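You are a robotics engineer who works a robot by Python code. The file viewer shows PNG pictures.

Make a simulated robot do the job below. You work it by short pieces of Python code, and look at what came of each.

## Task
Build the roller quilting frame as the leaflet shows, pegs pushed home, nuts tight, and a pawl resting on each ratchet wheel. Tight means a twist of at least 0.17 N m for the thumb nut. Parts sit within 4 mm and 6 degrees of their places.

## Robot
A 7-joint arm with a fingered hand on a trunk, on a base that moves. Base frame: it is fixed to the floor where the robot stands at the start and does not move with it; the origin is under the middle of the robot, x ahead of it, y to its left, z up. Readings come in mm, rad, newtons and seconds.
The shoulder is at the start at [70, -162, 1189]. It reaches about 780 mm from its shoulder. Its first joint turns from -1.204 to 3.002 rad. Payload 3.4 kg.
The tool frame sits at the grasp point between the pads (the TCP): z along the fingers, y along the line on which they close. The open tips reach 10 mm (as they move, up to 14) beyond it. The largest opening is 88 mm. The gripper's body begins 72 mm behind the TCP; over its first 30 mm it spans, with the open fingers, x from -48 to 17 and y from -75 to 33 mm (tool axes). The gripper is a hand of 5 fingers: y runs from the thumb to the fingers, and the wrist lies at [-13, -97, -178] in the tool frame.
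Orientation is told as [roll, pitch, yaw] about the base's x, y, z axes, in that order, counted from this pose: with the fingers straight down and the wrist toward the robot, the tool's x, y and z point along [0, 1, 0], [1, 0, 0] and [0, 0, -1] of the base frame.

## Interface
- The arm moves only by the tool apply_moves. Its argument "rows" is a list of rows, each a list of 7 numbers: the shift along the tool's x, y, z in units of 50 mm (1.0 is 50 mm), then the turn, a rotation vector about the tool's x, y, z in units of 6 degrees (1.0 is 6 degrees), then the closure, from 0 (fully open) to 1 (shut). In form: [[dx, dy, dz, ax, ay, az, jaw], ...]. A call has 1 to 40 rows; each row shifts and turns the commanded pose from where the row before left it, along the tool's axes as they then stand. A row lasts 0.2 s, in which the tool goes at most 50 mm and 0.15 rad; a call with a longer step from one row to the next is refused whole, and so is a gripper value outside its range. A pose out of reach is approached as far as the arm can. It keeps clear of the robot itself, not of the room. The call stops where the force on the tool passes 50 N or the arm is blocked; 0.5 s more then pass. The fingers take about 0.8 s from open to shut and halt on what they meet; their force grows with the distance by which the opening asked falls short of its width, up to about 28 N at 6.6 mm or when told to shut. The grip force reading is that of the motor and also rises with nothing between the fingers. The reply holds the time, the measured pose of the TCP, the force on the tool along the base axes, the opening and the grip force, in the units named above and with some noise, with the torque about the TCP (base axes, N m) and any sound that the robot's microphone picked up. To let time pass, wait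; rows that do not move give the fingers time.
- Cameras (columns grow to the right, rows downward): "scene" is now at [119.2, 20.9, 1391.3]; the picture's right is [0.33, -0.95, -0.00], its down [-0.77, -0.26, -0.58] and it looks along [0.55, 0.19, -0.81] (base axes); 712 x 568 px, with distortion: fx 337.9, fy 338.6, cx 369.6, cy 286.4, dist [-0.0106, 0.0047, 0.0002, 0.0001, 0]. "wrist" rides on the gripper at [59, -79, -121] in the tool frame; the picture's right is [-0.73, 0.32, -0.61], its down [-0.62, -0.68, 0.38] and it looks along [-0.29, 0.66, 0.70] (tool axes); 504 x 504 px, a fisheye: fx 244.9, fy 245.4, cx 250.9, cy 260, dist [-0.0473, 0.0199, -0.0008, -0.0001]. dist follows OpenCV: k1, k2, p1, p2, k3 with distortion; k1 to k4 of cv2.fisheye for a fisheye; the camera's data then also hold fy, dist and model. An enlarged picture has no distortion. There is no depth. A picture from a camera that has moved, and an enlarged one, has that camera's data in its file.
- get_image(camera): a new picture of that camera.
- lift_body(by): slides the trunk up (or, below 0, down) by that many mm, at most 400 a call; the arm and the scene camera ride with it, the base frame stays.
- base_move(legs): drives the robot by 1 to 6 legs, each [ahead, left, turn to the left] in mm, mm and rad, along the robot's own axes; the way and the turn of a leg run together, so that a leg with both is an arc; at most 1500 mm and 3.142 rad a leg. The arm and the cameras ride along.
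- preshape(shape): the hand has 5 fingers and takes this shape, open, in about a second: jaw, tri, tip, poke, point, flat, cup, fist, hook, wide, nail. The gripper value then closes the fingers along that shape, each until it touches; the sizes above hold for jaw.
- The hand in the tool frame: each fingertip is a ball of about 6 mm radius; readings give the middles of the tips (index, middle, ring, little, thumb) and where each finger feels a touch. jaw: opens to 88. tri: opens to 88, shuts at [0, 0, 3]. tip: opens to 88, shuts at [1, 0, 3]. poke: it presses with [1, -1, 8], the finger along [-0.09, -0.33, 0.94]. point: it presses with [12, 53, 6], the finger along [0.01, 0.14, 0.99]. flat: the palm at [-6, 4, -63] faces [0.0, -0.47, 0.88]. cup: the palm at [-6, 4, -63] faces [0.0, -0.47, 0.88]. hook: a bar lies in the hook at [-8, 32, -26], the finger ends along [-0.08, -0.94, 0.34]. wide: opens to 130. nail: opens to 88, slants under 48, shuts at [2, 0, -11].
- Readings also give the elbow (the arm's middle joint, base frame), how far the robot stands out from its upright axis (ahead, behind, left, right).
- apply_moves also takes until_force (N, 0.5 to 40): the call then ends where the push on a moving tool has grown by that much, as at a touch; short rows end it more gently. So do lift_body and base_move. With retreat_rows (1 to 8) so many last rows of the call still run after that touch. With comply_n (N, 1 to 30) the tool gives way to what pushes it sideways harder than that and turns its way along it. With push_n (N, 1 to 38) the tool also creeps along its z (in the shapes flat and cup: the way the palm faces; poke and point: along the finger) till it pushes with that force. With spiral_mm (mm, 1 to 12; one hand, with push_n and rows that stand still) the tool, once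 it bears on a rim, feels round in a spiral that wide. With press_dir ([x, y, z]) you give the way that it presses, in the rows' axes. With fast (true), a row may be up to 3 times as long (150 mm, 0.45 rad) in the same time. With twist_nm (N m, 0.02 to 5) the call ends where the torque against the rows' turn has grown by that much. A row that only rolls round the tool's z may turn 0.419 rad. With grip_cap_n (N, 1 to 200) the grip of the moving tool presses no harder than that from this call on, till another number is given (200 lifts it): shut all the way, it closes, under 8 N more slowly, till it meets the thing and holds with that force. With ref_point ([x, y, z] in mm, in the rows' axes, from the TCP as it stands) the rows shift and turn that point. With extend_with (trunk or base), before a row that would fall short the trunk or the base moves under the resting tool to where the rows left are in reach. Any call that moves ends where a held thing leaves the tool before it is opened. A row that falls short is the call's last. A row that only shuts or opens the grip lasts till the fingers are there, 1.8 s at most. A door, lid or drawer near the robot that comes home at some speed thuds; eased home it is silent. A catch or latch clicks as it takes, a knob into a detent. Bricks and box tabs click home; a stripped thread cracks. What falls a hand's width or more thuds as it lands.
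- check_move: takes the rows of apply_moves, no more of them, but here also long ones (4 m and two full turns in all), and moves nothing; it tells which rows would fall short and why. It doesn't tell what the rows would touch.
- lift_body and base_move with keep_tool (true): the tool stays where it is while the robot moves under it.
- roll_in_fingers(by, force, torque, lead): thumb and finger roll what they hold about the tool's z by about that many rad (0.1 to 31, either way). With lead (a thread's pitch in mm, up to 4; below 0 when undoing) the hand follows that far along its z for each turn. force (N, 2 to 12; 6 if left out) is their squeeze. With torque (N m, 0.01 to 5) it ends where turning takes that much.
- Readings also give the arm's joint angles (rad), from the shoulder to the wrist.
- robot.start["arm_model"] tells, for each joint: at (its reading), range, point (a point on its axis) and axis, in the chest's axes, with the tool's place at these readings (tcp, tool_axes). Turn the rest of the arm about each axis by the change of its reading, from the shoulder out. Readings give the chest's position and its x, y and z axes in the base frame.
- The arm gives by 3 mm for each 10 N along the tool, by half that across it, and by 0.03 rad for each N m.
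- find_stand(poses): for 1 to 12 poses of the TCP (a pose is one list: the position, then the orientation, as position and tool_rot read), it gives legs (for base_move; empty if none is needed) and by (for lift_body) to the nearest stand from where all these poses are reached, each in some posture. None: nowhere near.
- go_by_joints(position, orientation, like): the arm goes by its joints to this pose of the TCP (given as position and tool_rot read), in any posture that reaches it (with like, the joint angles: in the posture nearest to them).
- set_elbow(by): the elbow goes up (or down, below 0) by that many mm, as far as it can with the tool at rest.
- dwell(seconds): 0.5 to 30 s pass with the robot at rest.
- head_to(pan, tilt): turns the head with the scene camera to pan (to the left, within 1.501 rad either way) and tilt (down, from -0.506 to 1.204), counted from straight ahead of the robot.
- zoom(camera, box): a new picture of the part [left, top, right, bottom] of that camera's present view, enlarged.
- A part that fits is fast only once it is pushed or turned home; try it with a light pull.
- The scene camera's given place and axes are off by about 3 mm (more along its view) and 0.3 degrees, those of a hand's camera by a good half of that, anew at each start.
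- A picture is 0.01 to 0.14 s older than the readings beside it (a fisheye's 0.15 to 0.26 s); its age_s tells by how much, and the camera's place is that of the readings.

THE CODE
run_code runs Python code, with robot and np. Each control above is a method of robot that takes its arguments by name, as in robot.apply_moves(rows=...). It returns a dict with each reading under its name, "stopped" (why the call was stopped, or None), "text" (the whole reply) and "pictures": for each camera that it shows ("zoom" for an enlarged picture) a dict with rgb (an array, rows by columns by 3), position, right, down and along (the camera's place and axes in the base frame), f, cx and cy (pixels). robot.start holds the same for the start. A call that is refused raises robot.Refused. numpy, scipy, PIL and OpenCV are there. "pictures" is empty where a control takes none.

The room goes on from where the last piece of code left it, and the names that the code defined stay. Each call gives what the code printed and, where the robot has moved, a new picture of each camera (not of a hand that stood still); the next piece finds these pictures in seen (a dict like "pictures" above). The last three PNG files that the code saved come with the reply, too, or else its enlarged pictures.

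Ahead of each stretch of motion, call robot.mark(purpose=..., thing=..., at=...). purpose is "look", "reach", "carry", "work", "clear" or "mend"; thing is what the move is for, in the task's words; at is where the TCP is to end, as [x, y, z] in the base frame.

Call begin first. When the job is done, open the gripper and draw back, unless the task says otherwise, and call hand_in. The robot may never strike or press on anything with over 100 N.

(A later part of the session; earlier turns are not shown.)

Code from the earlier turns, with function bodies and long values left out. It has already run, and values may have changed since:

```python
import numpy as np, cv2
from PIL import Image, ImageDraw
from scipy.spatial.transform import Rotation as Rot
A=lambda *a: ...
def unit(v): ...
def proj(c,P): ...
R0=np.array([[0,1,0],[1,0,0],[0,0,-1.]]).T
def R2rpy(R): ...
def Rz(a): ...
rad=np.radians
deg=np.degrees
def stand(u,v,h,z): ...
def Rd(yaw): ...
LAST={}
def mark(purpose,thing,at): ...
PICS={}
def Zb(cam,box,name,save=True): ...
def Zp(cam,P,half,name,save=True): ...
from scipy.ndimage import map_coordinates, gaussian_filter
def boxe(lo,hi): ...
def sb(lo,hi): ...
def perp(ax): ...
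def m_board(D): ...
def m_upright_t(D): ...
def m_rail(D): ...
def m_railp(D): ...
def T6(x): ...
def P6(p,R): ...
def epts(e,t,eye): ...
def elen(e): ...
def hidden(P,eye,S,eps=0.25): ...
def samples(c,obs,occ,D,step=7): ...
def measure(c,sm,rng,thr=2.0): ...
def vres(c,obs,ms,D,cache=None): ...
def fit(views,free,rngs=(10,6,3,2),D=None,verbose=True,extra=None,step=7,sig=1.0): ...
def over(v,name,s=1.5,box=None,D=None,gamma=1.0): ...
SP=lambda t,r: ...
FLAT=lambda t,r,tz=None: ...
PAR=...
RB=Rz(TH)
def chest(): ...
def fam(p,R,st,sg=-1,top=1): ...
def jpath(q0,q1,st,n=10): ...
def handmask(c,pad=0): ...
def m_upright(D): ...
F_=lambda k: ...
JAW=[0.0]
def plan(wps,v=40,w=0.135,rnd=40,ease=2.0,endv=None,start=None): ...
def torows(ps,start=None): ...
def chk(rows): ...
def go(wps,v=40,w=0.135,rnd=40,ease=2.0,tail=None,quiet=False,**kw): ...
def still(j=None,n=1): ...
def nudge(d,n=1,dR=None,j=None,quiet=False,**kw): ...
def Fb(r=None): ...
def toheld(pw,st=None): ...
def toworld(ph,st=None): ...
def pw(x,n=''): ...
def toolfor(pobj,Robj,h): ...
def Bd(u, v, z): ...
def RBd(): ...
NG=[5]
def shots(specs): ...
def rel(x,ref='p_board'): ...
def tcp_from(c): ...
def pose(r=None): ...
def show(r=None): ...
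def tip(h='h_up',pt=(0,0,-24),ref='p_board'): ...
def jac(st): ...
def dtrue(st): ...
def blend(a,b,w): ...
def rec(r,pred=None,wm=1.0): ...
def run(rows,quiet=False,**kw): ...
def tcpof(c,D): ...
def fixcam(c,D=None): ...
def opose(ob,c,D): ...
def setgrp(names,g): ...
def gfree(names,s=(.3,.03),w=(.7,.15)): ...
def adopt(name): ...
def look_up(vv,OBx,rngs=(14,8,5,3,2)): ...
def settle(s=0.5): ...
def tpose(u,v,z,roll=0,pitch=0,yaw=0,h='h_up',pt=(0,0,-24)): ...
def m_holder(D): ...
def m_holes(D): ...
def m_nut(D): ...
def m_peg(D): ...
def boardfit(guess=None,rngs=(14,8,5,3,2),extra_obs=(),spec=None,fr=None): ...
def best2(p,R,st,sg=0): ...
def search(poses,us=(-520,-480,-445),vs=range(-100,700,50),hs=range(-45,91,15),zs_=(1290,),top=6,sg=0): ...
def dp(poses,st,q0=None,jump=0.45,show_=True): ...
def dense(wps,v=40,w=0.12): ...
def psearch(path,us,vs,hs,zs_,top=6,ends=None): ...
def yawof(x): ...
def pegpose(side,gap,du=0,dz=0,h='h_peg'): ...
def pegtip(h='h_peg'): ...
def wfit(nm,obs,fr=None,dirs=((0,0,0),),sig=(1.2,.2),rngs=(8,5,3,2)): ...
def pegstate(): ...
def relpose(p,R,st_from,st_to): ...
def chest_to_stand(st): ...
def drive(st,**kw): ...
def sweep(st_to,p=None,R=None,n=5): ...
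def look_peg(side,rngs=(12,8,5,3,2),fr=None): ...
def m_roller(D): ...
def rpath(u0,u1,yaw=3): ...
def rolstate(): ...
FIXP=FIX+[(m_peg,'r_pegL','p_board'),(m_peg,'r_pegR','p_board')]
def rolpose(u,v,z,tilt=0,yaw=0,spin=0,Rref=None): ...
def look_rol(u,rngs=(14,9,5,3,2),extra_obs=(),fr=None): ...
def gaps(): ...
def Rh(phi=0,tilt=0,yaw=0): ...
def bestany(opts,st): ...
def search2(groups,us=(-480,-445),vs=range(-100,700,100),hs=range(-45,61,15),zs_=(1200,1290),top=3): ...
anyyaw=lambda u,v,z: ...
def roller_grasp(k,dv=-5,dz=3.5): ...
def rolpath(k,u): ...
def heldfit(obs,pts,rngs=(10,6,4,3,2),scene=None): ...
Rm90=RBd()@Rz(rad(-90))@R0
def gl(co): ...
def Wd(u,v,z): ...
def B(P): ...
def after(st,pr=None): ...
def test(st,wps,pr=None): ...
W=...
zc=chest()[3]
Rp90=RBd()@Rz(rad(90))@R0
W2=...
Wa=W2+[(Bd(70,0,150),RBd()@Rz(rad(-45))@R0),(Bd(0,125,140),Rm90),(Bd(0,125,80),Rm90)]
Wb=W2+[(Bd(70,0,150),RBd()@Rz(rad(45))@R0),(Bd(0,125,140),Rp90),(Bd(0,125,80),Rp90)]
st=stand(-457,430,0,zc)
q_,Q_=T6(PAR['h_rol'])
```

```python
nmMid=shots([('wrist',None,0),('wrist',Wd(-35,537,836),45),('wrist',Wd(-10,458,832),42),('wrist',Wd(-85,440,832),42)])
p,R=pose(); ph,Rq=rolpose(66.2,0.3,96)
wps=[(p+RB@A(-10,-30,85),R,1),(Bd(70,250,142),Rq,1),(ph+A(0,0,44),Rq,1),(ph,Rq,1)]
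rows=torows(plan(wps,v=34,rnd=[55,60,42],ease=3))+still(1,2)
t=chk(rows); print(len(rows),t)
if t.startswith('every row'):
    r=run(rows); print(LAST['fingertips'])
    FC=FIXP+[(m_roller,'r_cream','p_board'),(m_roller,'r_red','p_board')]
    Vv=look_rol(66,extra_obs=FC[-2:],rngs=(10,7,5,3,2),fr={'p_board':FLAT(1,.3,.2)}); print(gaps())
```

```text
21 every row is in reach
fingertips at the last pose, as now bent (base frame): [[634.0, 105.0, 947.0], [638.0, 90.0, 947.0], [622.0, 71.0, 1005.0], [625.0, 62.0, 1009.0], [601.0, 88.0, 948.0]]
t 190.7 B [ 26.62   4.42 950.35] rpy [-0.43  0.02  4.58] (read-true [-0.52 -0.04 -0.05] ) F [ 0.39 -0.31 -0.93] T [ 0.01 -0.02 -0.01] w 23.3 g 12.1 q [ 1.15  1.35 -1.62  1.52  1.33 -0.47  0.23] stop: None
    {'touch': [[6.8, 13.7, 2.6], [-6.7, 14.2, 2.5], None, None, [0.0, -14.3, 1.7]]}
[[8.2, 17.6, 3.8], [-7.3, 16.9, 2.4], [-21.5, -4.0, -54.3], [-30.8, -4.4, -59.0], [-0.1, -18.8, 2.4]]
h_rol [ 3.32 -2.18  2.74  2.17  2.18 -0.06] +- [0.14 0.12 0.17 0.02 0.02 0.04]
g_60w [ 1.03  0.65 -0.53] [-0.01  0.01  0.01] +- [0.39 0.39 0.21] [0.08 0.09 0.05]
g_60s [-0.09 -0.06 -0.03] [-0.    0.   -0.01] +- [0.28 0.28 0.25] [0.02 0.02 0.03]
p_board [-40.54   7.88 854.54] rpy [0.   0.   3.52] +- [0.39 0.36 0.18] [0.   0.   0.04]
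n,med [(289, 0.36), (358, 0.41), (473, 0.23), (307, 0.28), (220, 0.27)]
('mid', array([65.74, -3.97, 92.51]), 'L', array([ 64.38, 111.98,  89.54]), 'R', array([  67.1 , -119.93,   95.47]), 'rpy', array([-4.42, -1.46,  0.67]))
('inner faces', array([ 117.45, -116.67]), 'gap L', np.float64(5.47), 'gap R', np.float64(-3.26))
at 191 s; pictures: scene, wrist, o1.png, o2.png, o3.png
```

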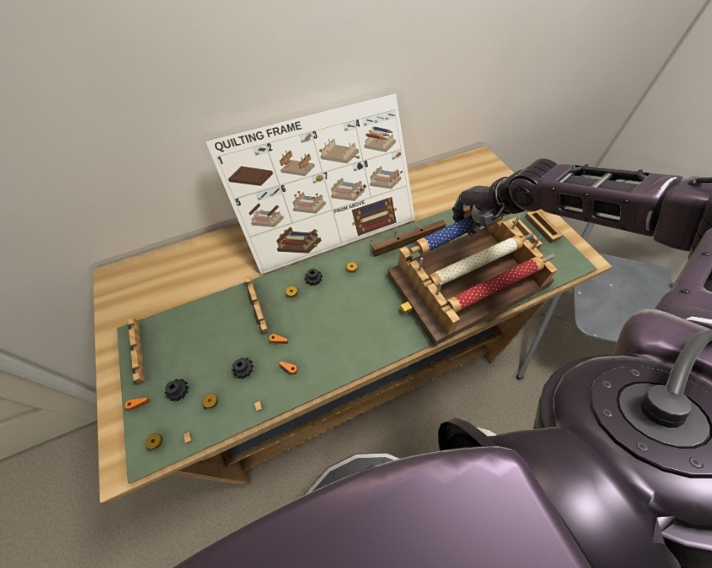

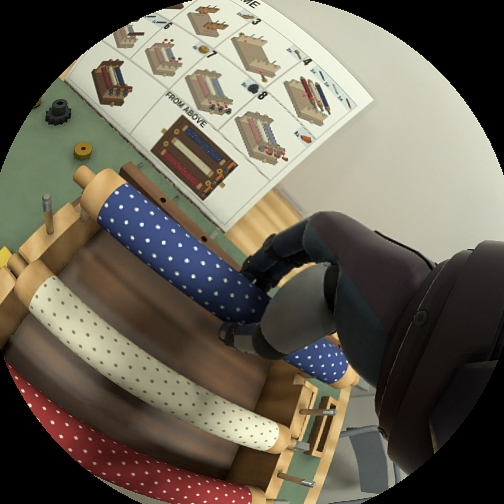

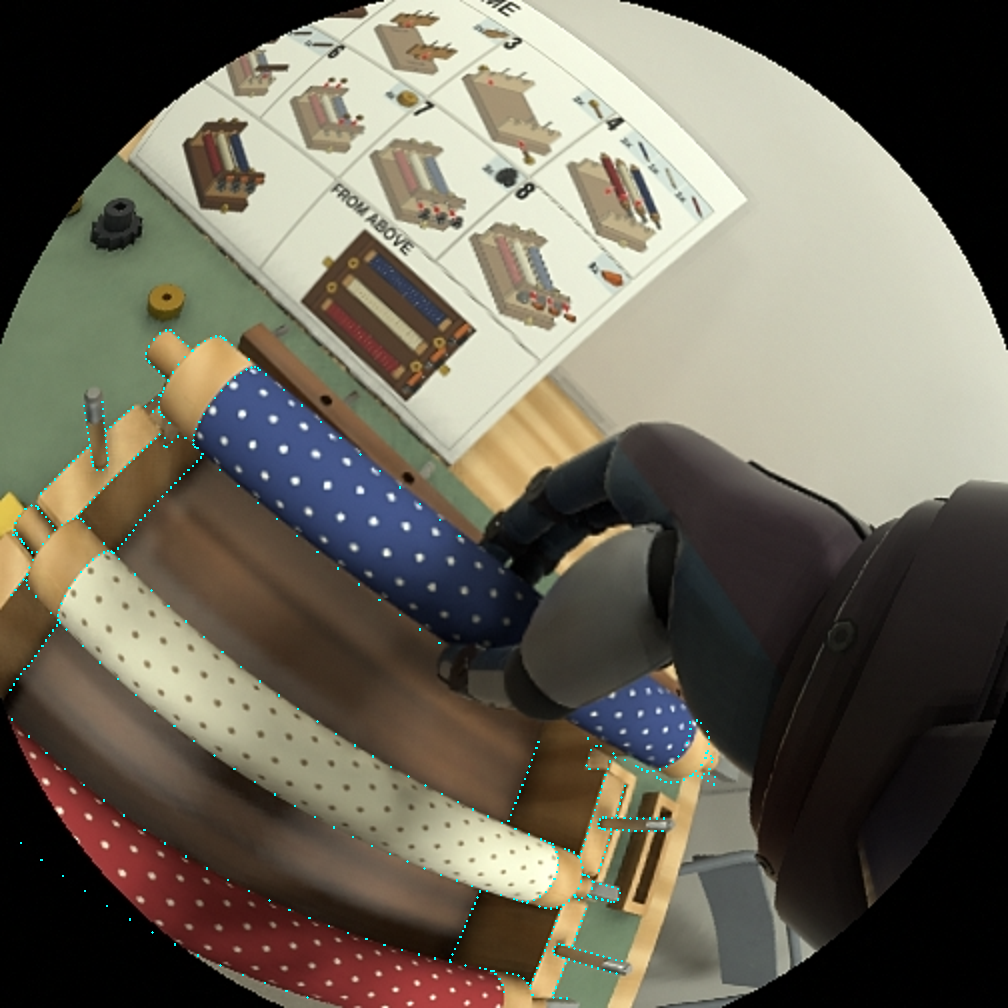

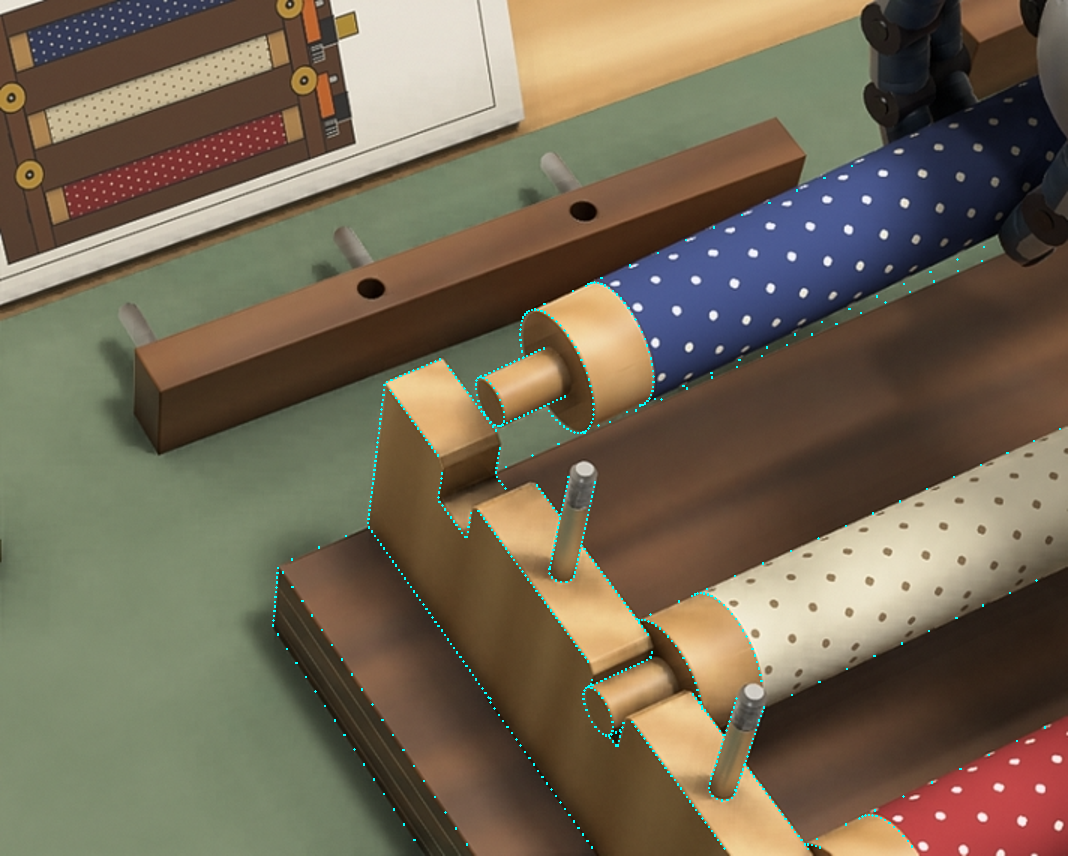

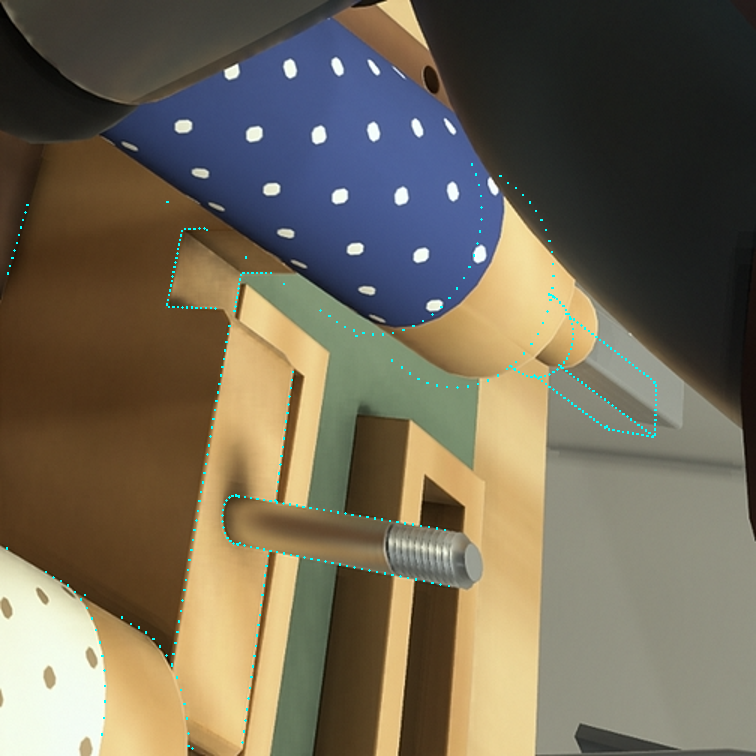

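```python
def score(Vv,D,tol=0.7):
    n=0
    for v in Vv:
        ms=measure(v[0],samples(v[0],v[1],v[2] if len(v)>2 else [],D,6),2)
        if ms: n+=(np.abs(vres(v[0],v[1],ms,D))<tol).sum()
    return n
def multi(Vv,key,starts,free,rngs=(8,5,3,2)):
    bst=None
    for s_ in starts:
        D=dict(PAR); p,R=T6(PAR[key]); D[key]=P6(p+A(s_[:3]),Rot.from_rotvec(rad(A(s_[3:]))).as_matrix()@R)
        fit(Vv,free,rngs=rngs,step=7,D=D,verbose=False); n=score(Vv,D)
        if bst is None or n>bst[0]: bst=(n,D)
        print(s_,n,end='; ')
    PAR.update(bst[1]); print(); return bst[0]
nm=[k for k in PICS if k.startswith('s%d_'%NG[0])]
multi(Vv,'h_rol',[(0,0,0,0,0,0),(0,0,-2,0,-1,0),(0,0,-2,0,-1,-1),(0,1,-2,0,-2,0)],{'h_rol':SP(2,3),**gfree(nm,w=(1,.15))})
adopt(nm[0]); print(PAR['h_rol'][:3],rolstate(),gaps()); over(Vv[4],'o3')
z=Zp('wrist',Bd(33,-125,88),20,'x1')
```

```text
(0, 0, 0, 0, 0, 0) 1344; (0, 0, -2, 0, -1, 0) 1426; (0, 0, -2, 0, -1, -1) 1427; (0, 1, -2, 0, -2, 0) 1426; 
[ 3.3  -1.58  0.97] ('mid', array([66.35, -3.96, 94.27]), 'L', array([ 64.37, 111.92,  89.58]), 'R', array([  68.34, -119.85,   98.97]), 'rpy', array([-5.05, -2.32,  0.98])) ('inner faces', array([ 117.45, -116.67]), 'gap L', np.float64(5.53), 'gap R', np.float64(-3.19))
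at 191 s; pictures: o3.png, x1.png
```

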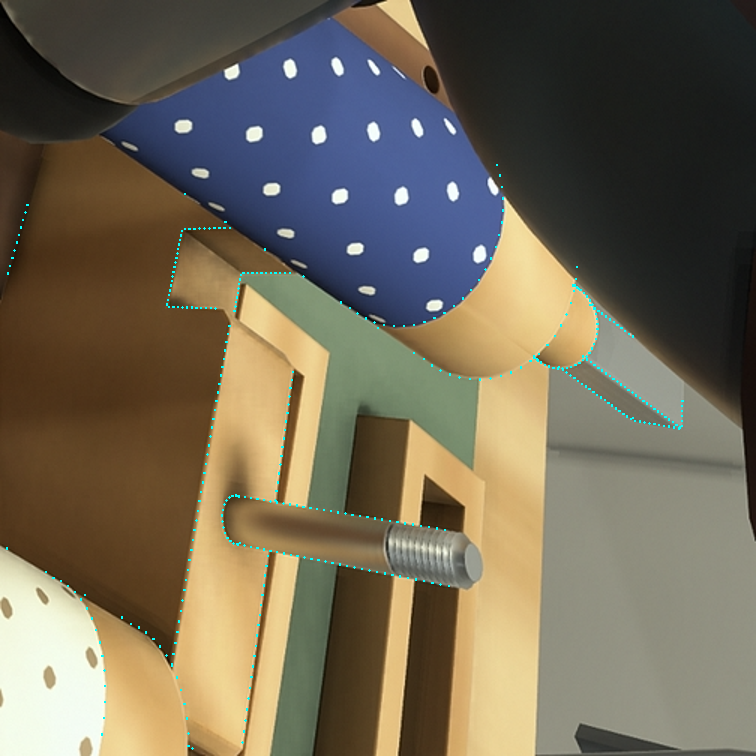

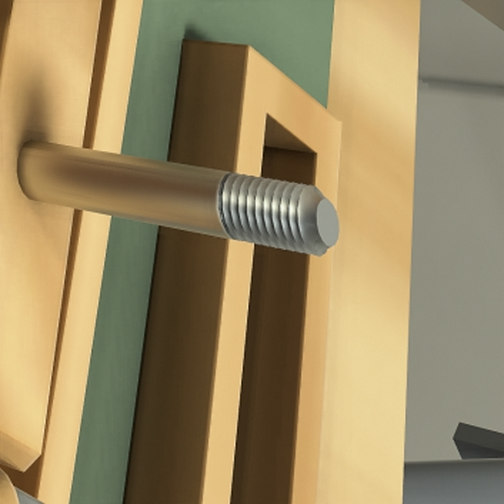

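```python
z['wg']=PICS[nm[0]]['wg']; cc=fixcam(z); PICS['thread']=z
pu,Ru=opose((m_upright,'r_upR','p_board'),z,PAR); base=pu+Ru@A(33.05,0,0)
e=cc['position']-base; e[2]=0; e=unit(e); hs_=np.arange(80,99,0.05)
g=z['rgb'].astype(float).mean(2); pr=0
for an in(-25,-12,0,12,25):
    uv=proj(cc,base+Rz(rad(an))@e*2.9+hs_[:,None]*A(0,0,1)); pr=pr+map_coordinates(g,[uv[:,1],uv[:,0]],order=1)
from scipy.signal import find_peaks
pk,_=find_peaks(-pr,prominence=25); print(hs_[pk],np.diff(hs_[pk]))
a=rolpose(66.3,0.4,80); b=rolpose(66.3,0.4,48.5)
rows=torows(plan([(a[0],a[1],1),(b[0],b[1],1)],v=4.5,w=0.02,rnd=3,ease=1))
r=run(rows,until_force=3); print(rolstate())
```

```text
[85.85 86.85 87.85 88.85 89.9  90.85 91.9  92.9  93.9  94.9  96.8 ] [1.   1.   1.   1.05 0.95 1.05 1.   1.   1.   1.9 ]
t 193.8 B [ 26.26   9.74 905.77] rpy [ 2.08 -0.02  3.45] (read-true [-0.38 -0.2   0.03] ) F [-0.34  0.79 -0.4 ] T [0.   0.01 0.  ] w 23.2 g 12.3 q [ 1.13  1.28 -1.73  1.42  1.41 -0.33  0.21] stop: stopped in row 12: the force on the tool changed by as much as was asked; the commanded pose now lies on the row's line, as far along as the tool got
    {'touch': [[6.4, 13.7, 2.9], [-7.6, 13.9, 1.7], None, None, [0.1, -15.6, 1.7]], 'stopped in row 12': "the force on the tool changed by as much as was asked; the commanded pose now lies on the row's line, as far along as the tool got"}
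('mid', array([65.21,  1.08, 50.38]), 'L', array([ 65.52, 117.08,  50.8 ]), 'R', array([  64.9 , -114.92,   49.95]), 'rpy', array([-5.1 ,  0.21, -0.15]))
at 194 s; pictures: scene, wrist
```

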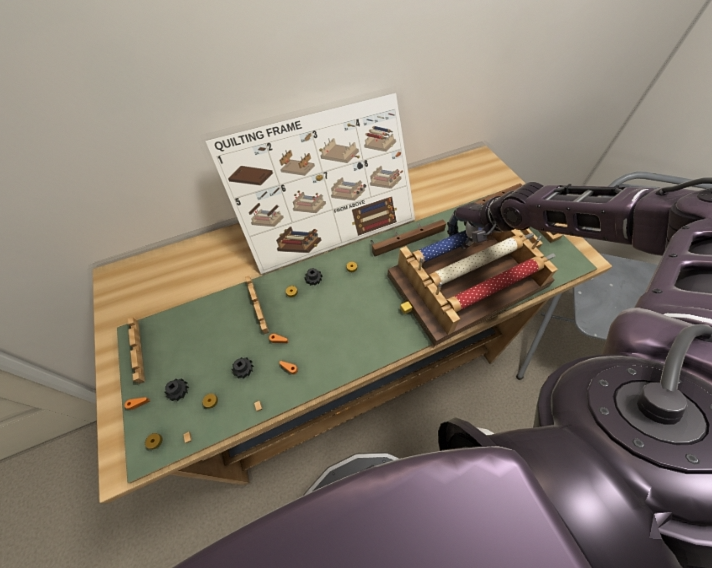

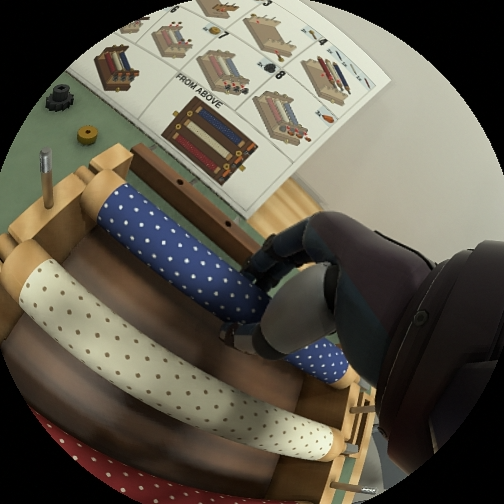

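```python
settle(0.5)
Vv=look_rol(66,extra_obs=FC[-2:],rngs=(8,5,3,2)); s_=rolstate()
q_,Q_=T6(toworld(PAR['h_rol'])); PAR['r_blue']=P6(RBd().T@(q_-Bd(0,0,0)),RBd().T@Q_)
FC=FIXP+[(m_roller,k,'p_board') for k in('r_cream','r_red','r_blue')]
def rail_grasp(k,dx=1,dz=23):
    p,R=T6(PAR[k]); return p+R@A(dx,0,dz),Rz(np.arctan2(R[1,0],R[0,0])-np.pi/2)@R0
p,R=pose(); pg,Rg=rail_grasp('p_rail1'); print(B(pg),deg(R2rpy(RB.T@Rg)))
ok=max(s_[3][2],s_[5][2])<51.5
rows=still(0.55,1); JAW0=JAW[0]; JAW[0]=0.55
ps=plan([(p+A(0,0,58),R,0.55),(pg+A(0,0,112),Rg,0.62),(pg+A(0,0,42),Rg,0.62)],v=32,rnd=[32,50]); JAW[0]=JAW0
rows2=torows(ps)+still(0.62,2)
t=chk(rows+rows2); print(ok,len(rows2),t)
if ok and t.startswith('every row'):
    mark('clear','blue roller',p+A(0,0,58)); r=run(rows)
    if LAST['width']>35:
        mark('reach','cap rail with pins',pg); r=run(rows2)
```

```text
h_rol [ 3.35 -1.6   0.83  2.16  2.15 -0.07] +- [0.17 0.12 0.17 0.02 0.02 0.04]
g_61w [ 0.71  0.17 -0.53] [ 0.   -0.01 -0.01] +- [0.05 0.13 0.1 ] [0.07 0.09 0.03]
g_61s [-0.06 -0.07 -0.04] [-0.01  0.   -0.01] +- [0.23 0.21 0.24] [0.02 0.02 0.02]
n,med [(185, 0.22), (326, 0.26), (425, 0.2), (238, 0.34), (216, 0.25)]
('mid', array([65.92,  1.1 , 49.99]), 'L', array([ 65.93, 117.1 ,  50.17]), 'R', array([  65.92, -114.9 ,   49.81]), 'rpy', array([-5.62,  0.09, -0.  ]))
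[123.5   79.86 849.19] [0.   0.   0.89]
True 12 every row is in reach
fingertips at the last pose, as now bent (base frame): [[713.0, 197.0, 887.0], [716.0, 183.0, 888.0], [699.0, 165.0, 946.0], [701.0, 155.0, 950.0], [679.0, 182.0, 889.0]]
t 195.7 B [ 26.92   9.75 905.31] rpy [ 2.08 -0.03  3.45] (read-true [-0.97 -0.33  0.69] ) F [ 0.11 -0.05 -0.13] T [ 0.01 -0.01  0.02] w 39.7 g 0.0 q [ 1.13  1.28 -1.73  1.42  1.41 -0.33  0.21] stop: None
t 198.2 B [123.27  80.6  891.45] rpy [ 0.26 -0.02  1.13] (read-true [-0.19  0.53 -0.05] ) F [-0.09 -0.03 -0.15] T [-0.02 -0.02  0.03] w 33.5 g 0.0 q [ 1.14  0.94 -1.67  1.16  1.18 -0.45  0.49] stop: None
at 198 s; pictures: scene, wrist, o1.png, o2.png, o3.png
```

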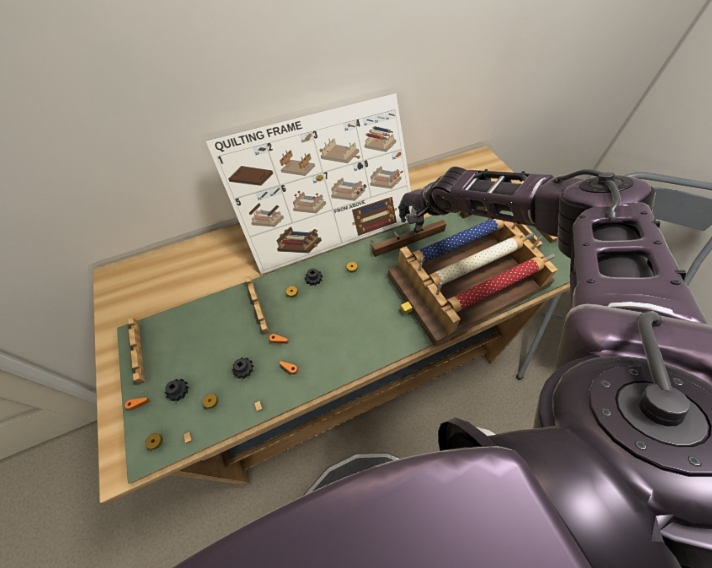

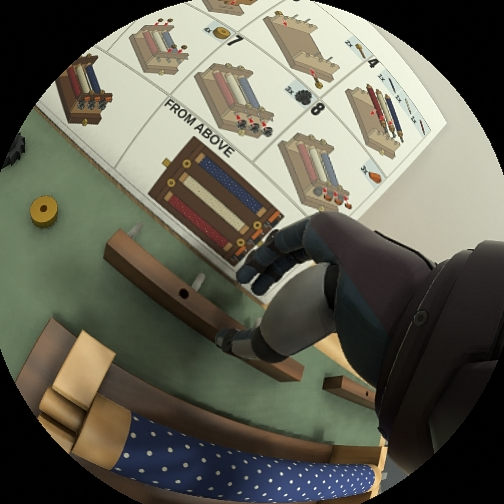

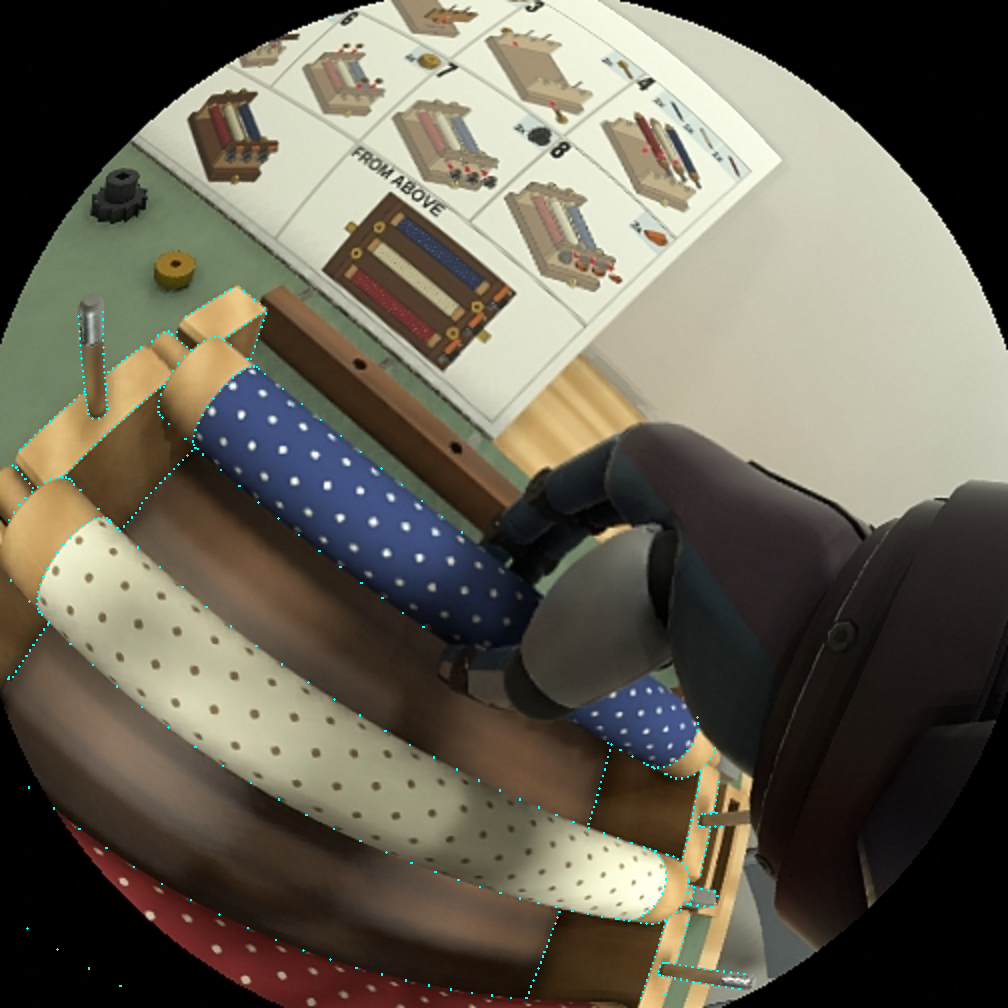

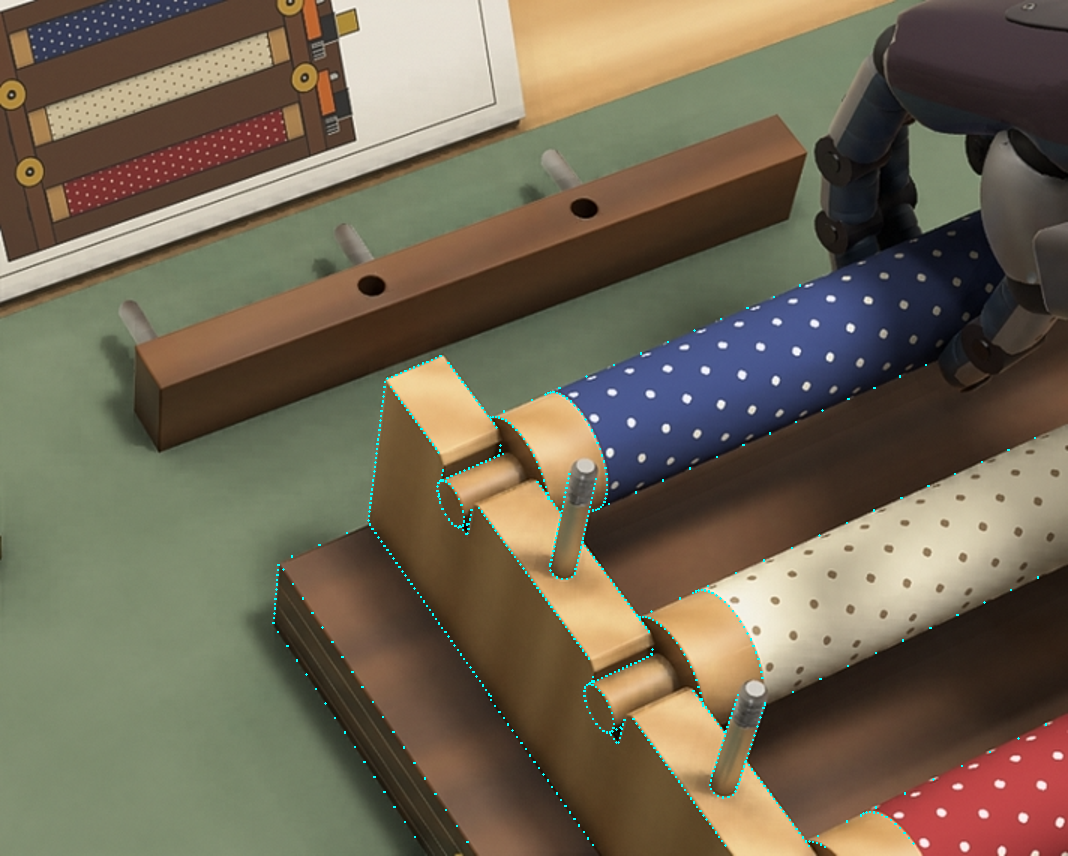

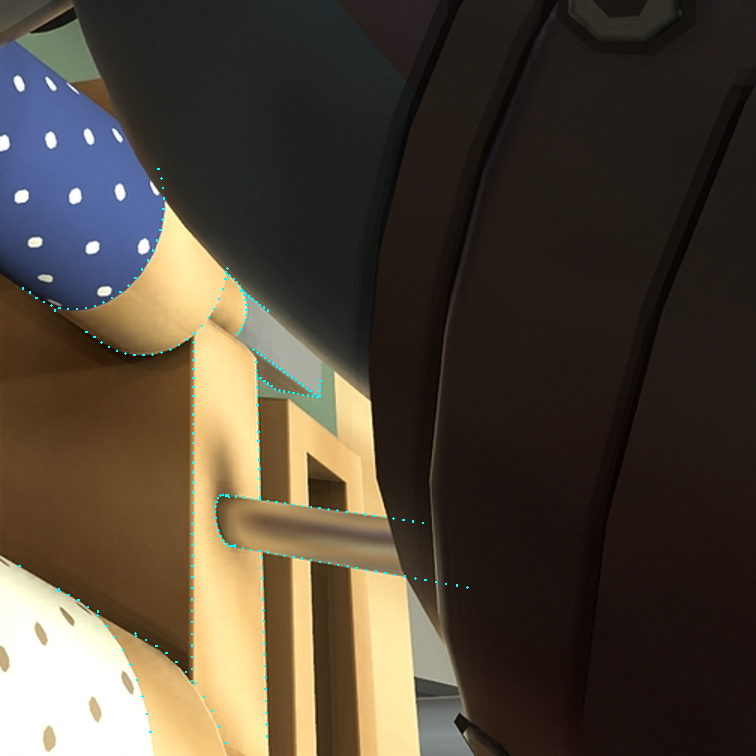

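```python
a=Zb('wrist',[140,125,295,280],'x1'); b=Zb('wrist',[190,55,280,145],'x2'); c=Zb('wrist',[270,125,360,215],'x3')
for k in('x1','x2','x3'):
    Image.fromarray(PICS[k]['rgb']).resize((1008,1008),Image.BICUBIC).rotate(38,expand=False).save(k+'.png')
```

```text
at 198 s; pictures: x1.png, x2.png, x3.png
```

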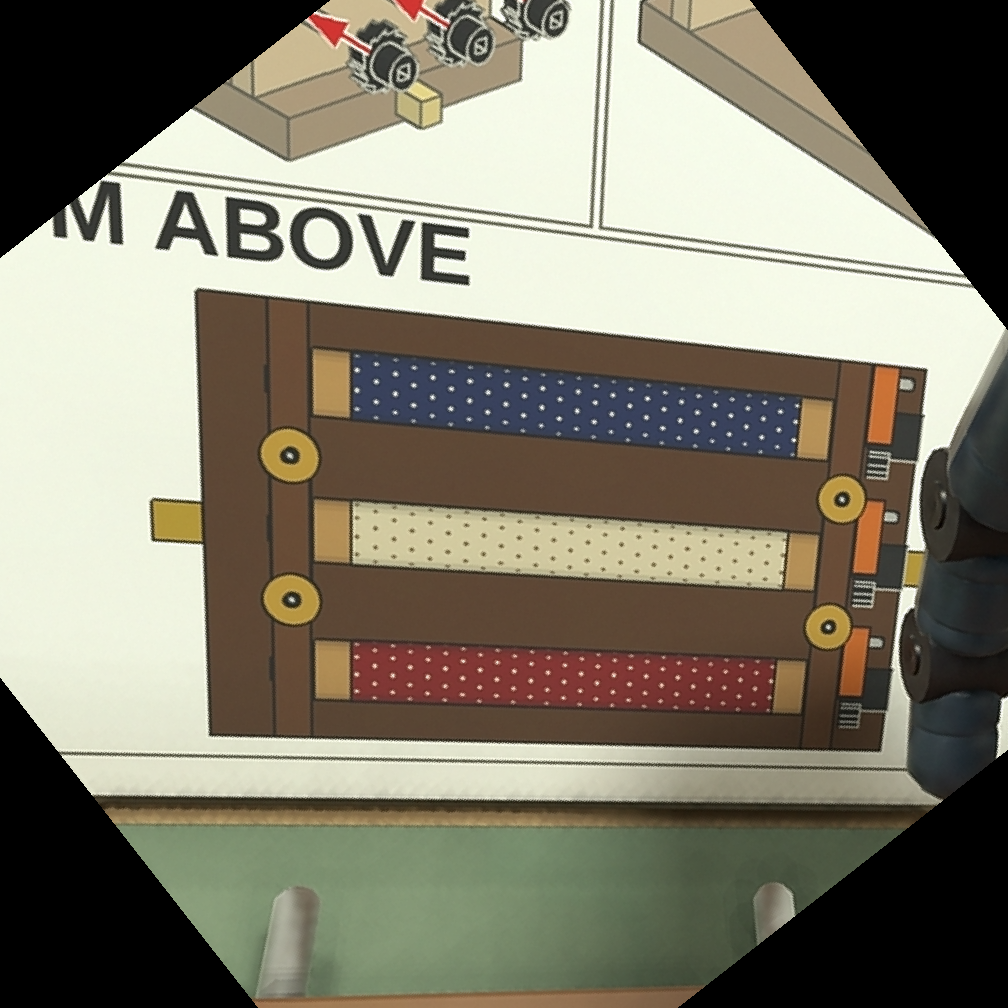

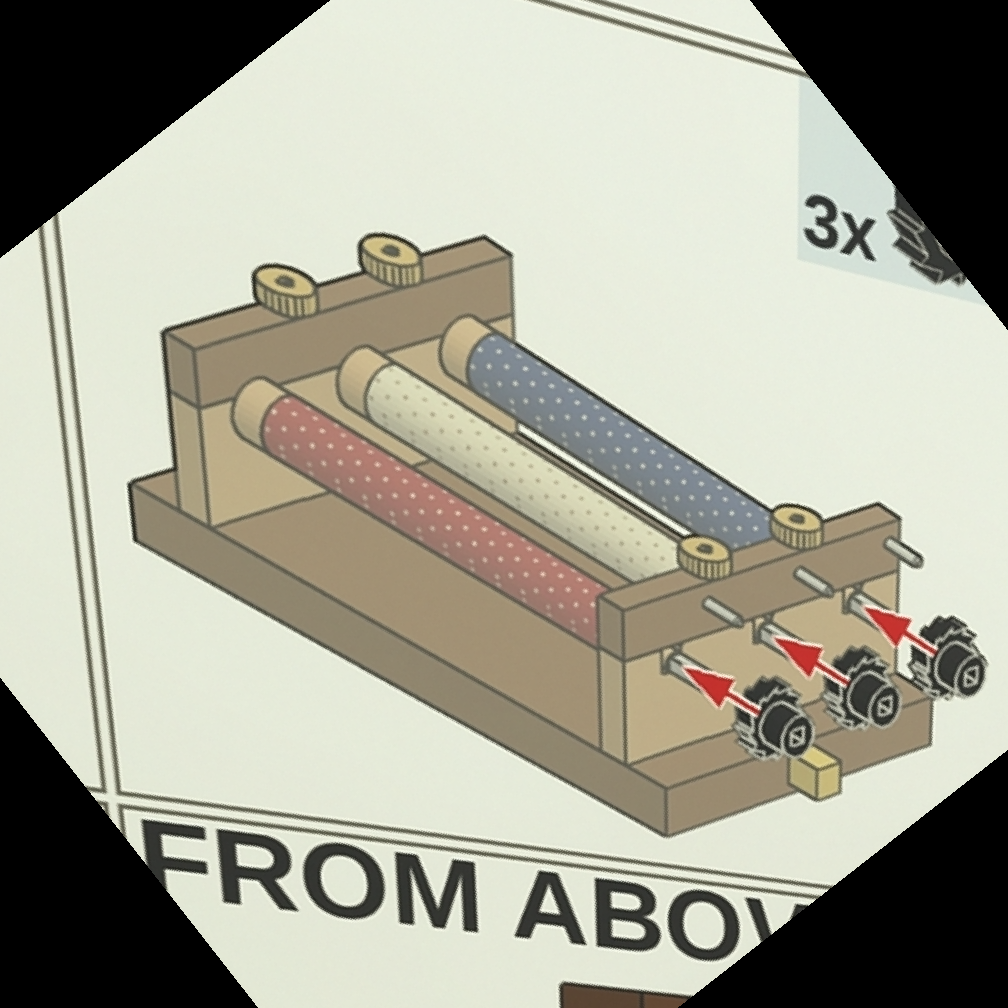

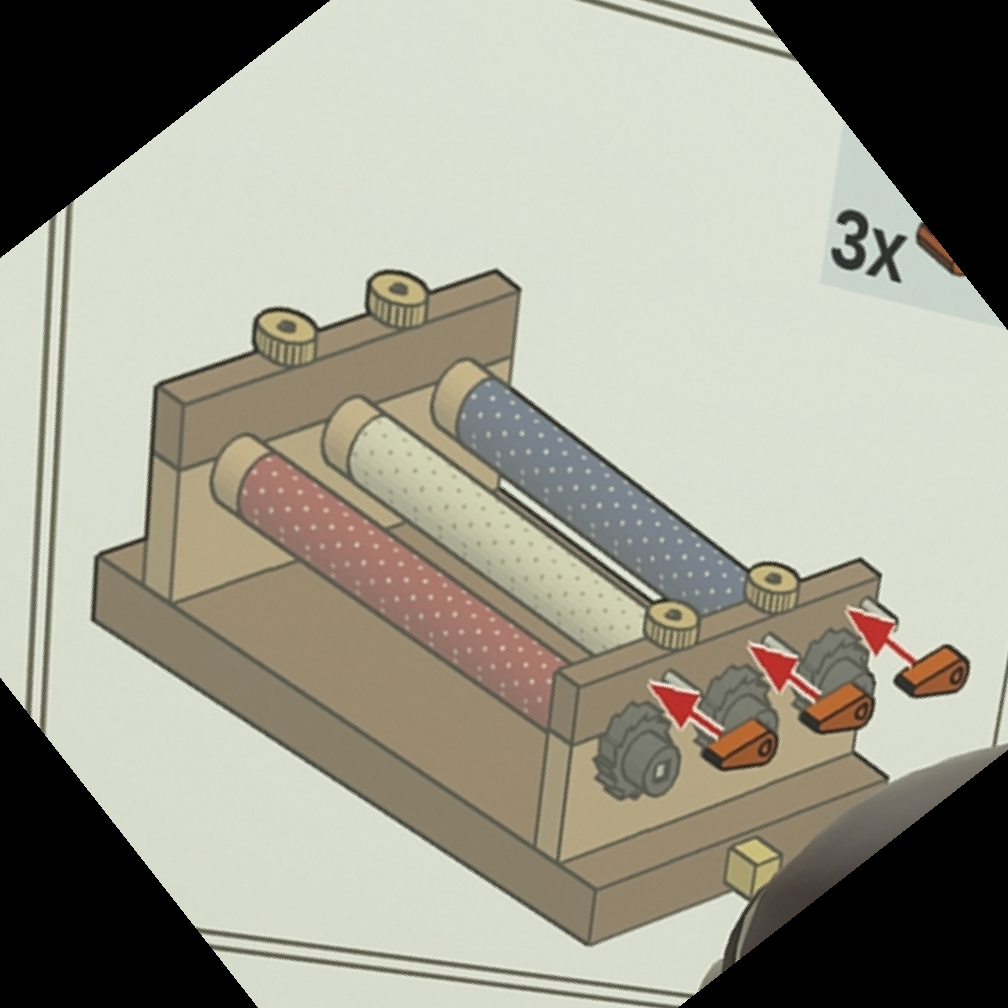

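```python
PICS['leaf_above']=PICS['x1']; PICS['leaf7']=PICS['x2']; PICS['leaf8']=PICS['x3']
p1=T6(PAR['p_rail1'])[0]
nm=shots([('wrist',None,0),('scene',p1+A(0,0,14),59),('wrist',Wd(125,135,845),65),('wrist',Wd(125,0,845),45),('scene',Bd(0,-125,40),59)])
OBx=[(m_railp,'p_rail1')]+FC
Vv=[(PICS[k],OBx) for k in nm]
wfit(nm,OBx)
fit(Vv,{'p_rail1':FLAT(1,.5,.2),'pin':[.5,.5,1,.2],'rail':[.3,.2,.3,.2],**gfree(nm,w=(1,.15))},rngs=(6,4,3,2))
adopt(nm[0]); print(B(pose()[0]))
over(Vv[1],'o1',s=1.4); over(Vv[2],'o2',s=1.8)
```

```text
p_rail1 [122.84  77.66 826.27] rpy [ 0.    0.   90.86] +- [0.17 0.17 0.17] [0.   0.   0.07]
pin [26.   16.96 22.    3.02] +- [0.14 0.37 1.   0.09]
rail [200.18  16.    27.74   3.6 ] +- [0.23 0.11 0.17 0.13]
g_62w [ 0.32 -0.02  0.11] [ 0.06 -0.06  0.07] +- [0.09 0.14 0.25] [0.08 0.1  0.06]
g_62s [-0.04 -0.12 -0.08] [-0.01  0.01 -0.01] +- [0.23 0.21 0.23] [0.02 0.02 0.02]
n,med [(260, 0.42), (430, 0.22), (130, 0.2), (31, 0.17), (481, 0.4)]
[123.58  80.51 891.56]
at 198 s; pictures: o1.png, o2.png
```

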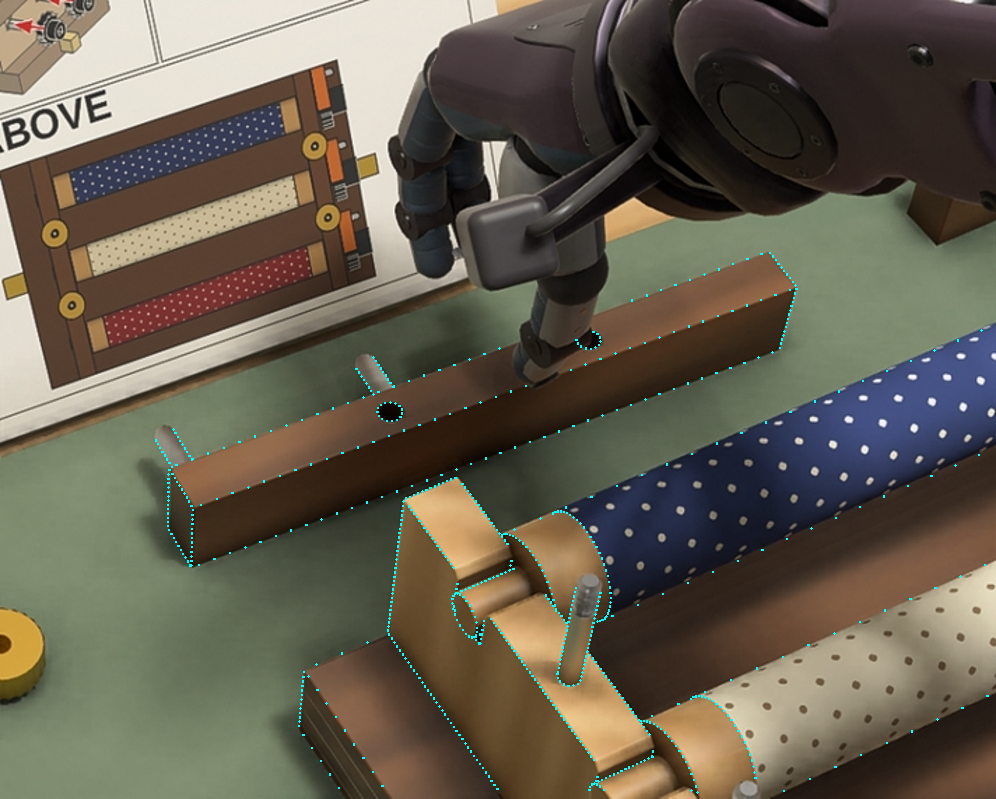

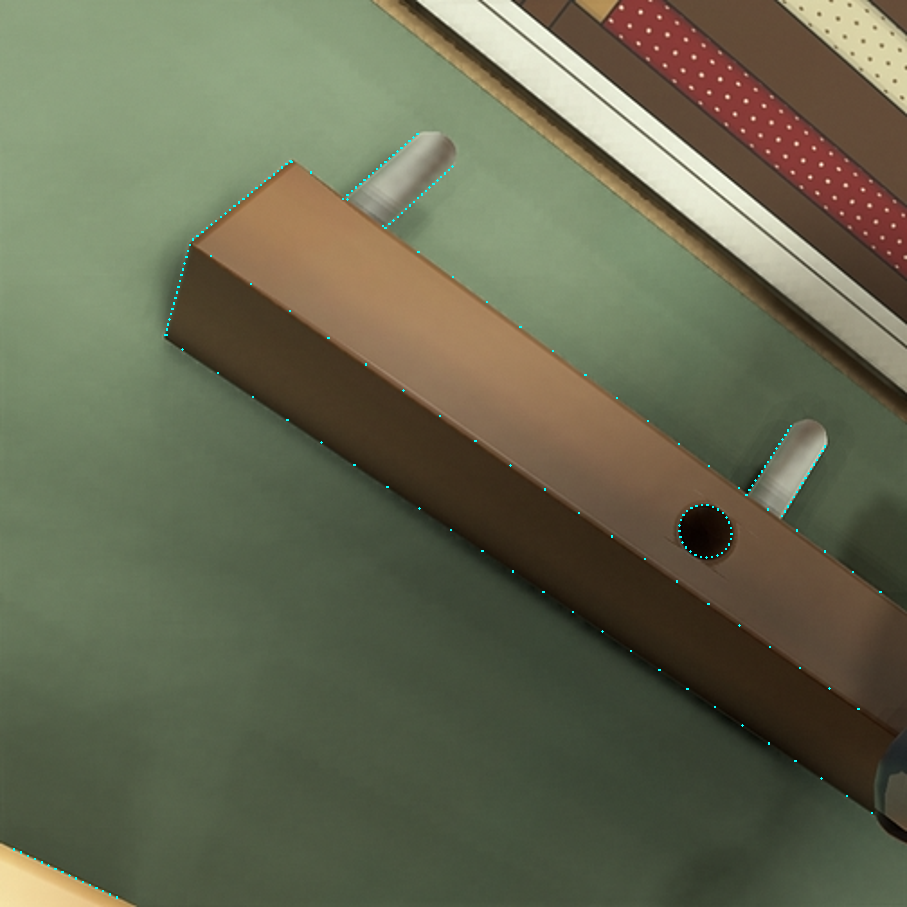

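```python
pg,Rg=rail_grasp('p_rail1',dx=2,dz=22); pg=pg+RB@A(0.7,0,0)
rows=torows(plan([(pg+A(0,0,22),Rg,0.64),(pg,Rg,0.68)],v=14,rnd=10))+still(0.68,1)+still(1,1)
r=run(rows,grip_cap_n=16); print(LAST['fingertips'])
tc=LAST.get('touch')
def look_rail(model,obs,pts,rngs=(10,6,4,3,2),fr=None,starts=None,sc=None):
    p,R=T6(toworld(PAR['h_rail']))
    nm=shots([('wrist',None,0),('wrist',p+R@A(65,0,10)*np.sign(T6(PAR['h_rail'])[1][0,0]),70),('wrist',p+R@A(-70,0,0)*np.sign(T6(PAR['h_rail'])[1][0,0]),50),('scene',p if sc is None else sc,59)]+list(pts))
    if obs: wfit(nm,obs,dirs=[(0,0,0)])
    Vv=[(PICS[k],[(model,'h_rail','held')]+obs) for k in nm]
    f={'h_rail':SP(2,3),**gfree(nm,w=(1,.15))}; f.update(fr or {})
    if starts: multi(Vv,'h_rail',starts,f)
    fit(Vv,f,rngs=rngs,step=6); adopt(nm[0])
    print('rail in board',*rel(toworld(PAR['h_rail'])))
    over(Vv[0],'o1',s=1.9); over(Vv[3],'o2',s=1.4); over(Vv[2],'o3',s=1.3); return Vv
if not r['stopped'] and 7<LAST['width']<16 and tc and all(tc[i] is not None for i in(0,1,4)):
    PAR['h_rail']=toheld(PAR['p_rail1']); print(PAR['h_rail'][:3])
    p,R=pose(); mark('carry','cap rail with pins',Bd(2,-125,80))
    r=go([(p+A(0,0,60),R,1)],v=16,tail=still(1,2)); print(LAST['fingertips'])
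    Vv=look_rail(m_railp,FC,[])
```

```text
t 201.3 B [123.44  79.66 848.37] rpy [-0.04 -0.01  0.82] (read-true [-0.53 -0.34  0.23] ) F [ 0.31 -0.08  0.16] T [ 0.03 -0.01 -0.01] w 10.8 g 16.5 q [ 1.05  0.84 -1.67  1.    1.22 -0.36  0.43] stop: None
    {'touch': [[7.7, 6.0, 3.4], [-8.6, 7.7, 2.8], None, None, [-0.6, -10.4, 2.7]]}
[[7.3, 10.1, 3.1], [-7.7, 9.4, 3.5], [-21.1, -5.3, -50.7], [-30.3, -7.3, -55.0], [-0.5, -12.7, 2.1]]
[-1.97 -0.63 22.1 ]
t 203.2 B [123.62  79.7  908.  ] rpy [-0.08 -0.04  0.77] (read-true [ 0.79  0.42 -1.4 ] ) F [-0.28 -0.51 -0.62] T [0.   0.02 0.02] w 10.7 g 15.8 q [ 1.18  0.96 -1.68  1.22  1.14 -0.49  0.54] stop: None
    {'touch': [[6.7, 6.4, 2.9], [-8.2, 5.6, 2.9], None, None, [-0.2, -9.9, 1.7]]}
[[7.3, 10.1, 3.1], [-7.7, 9.4, 3.5], [-20.8, -4.3, -54.7], [-31.4, -5.4, -59.1], [-0.5, -12.7, 2.1]]
h_rail [-1.88 -2.7  21.42 -3.12  0.01 -0.02] +- [0.06 0.11 0.13 0.   0.   0.  ]
g_63w [-0.11 -0.01  0.17] [-0.01 -0.02  0.02] +- [0.16 0.16 0.26] [0.1  0.14 0.07]
g_63s [-0.12 -0.11 -0.05] [-0.01  0.02 -0.02] +- [0.26 0.24 0.27] [0.02 0.02 0.02]
n,med [(322, 0.28), (115, 0.27), (48, 0.36), (330, 0.28)]
rail in board [165.37  59.83  32.2 ] [ 1.16  0.69 87.57]
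at 203 s; pictures: scene, wrist, o1.png, o2.png, o3.png
```

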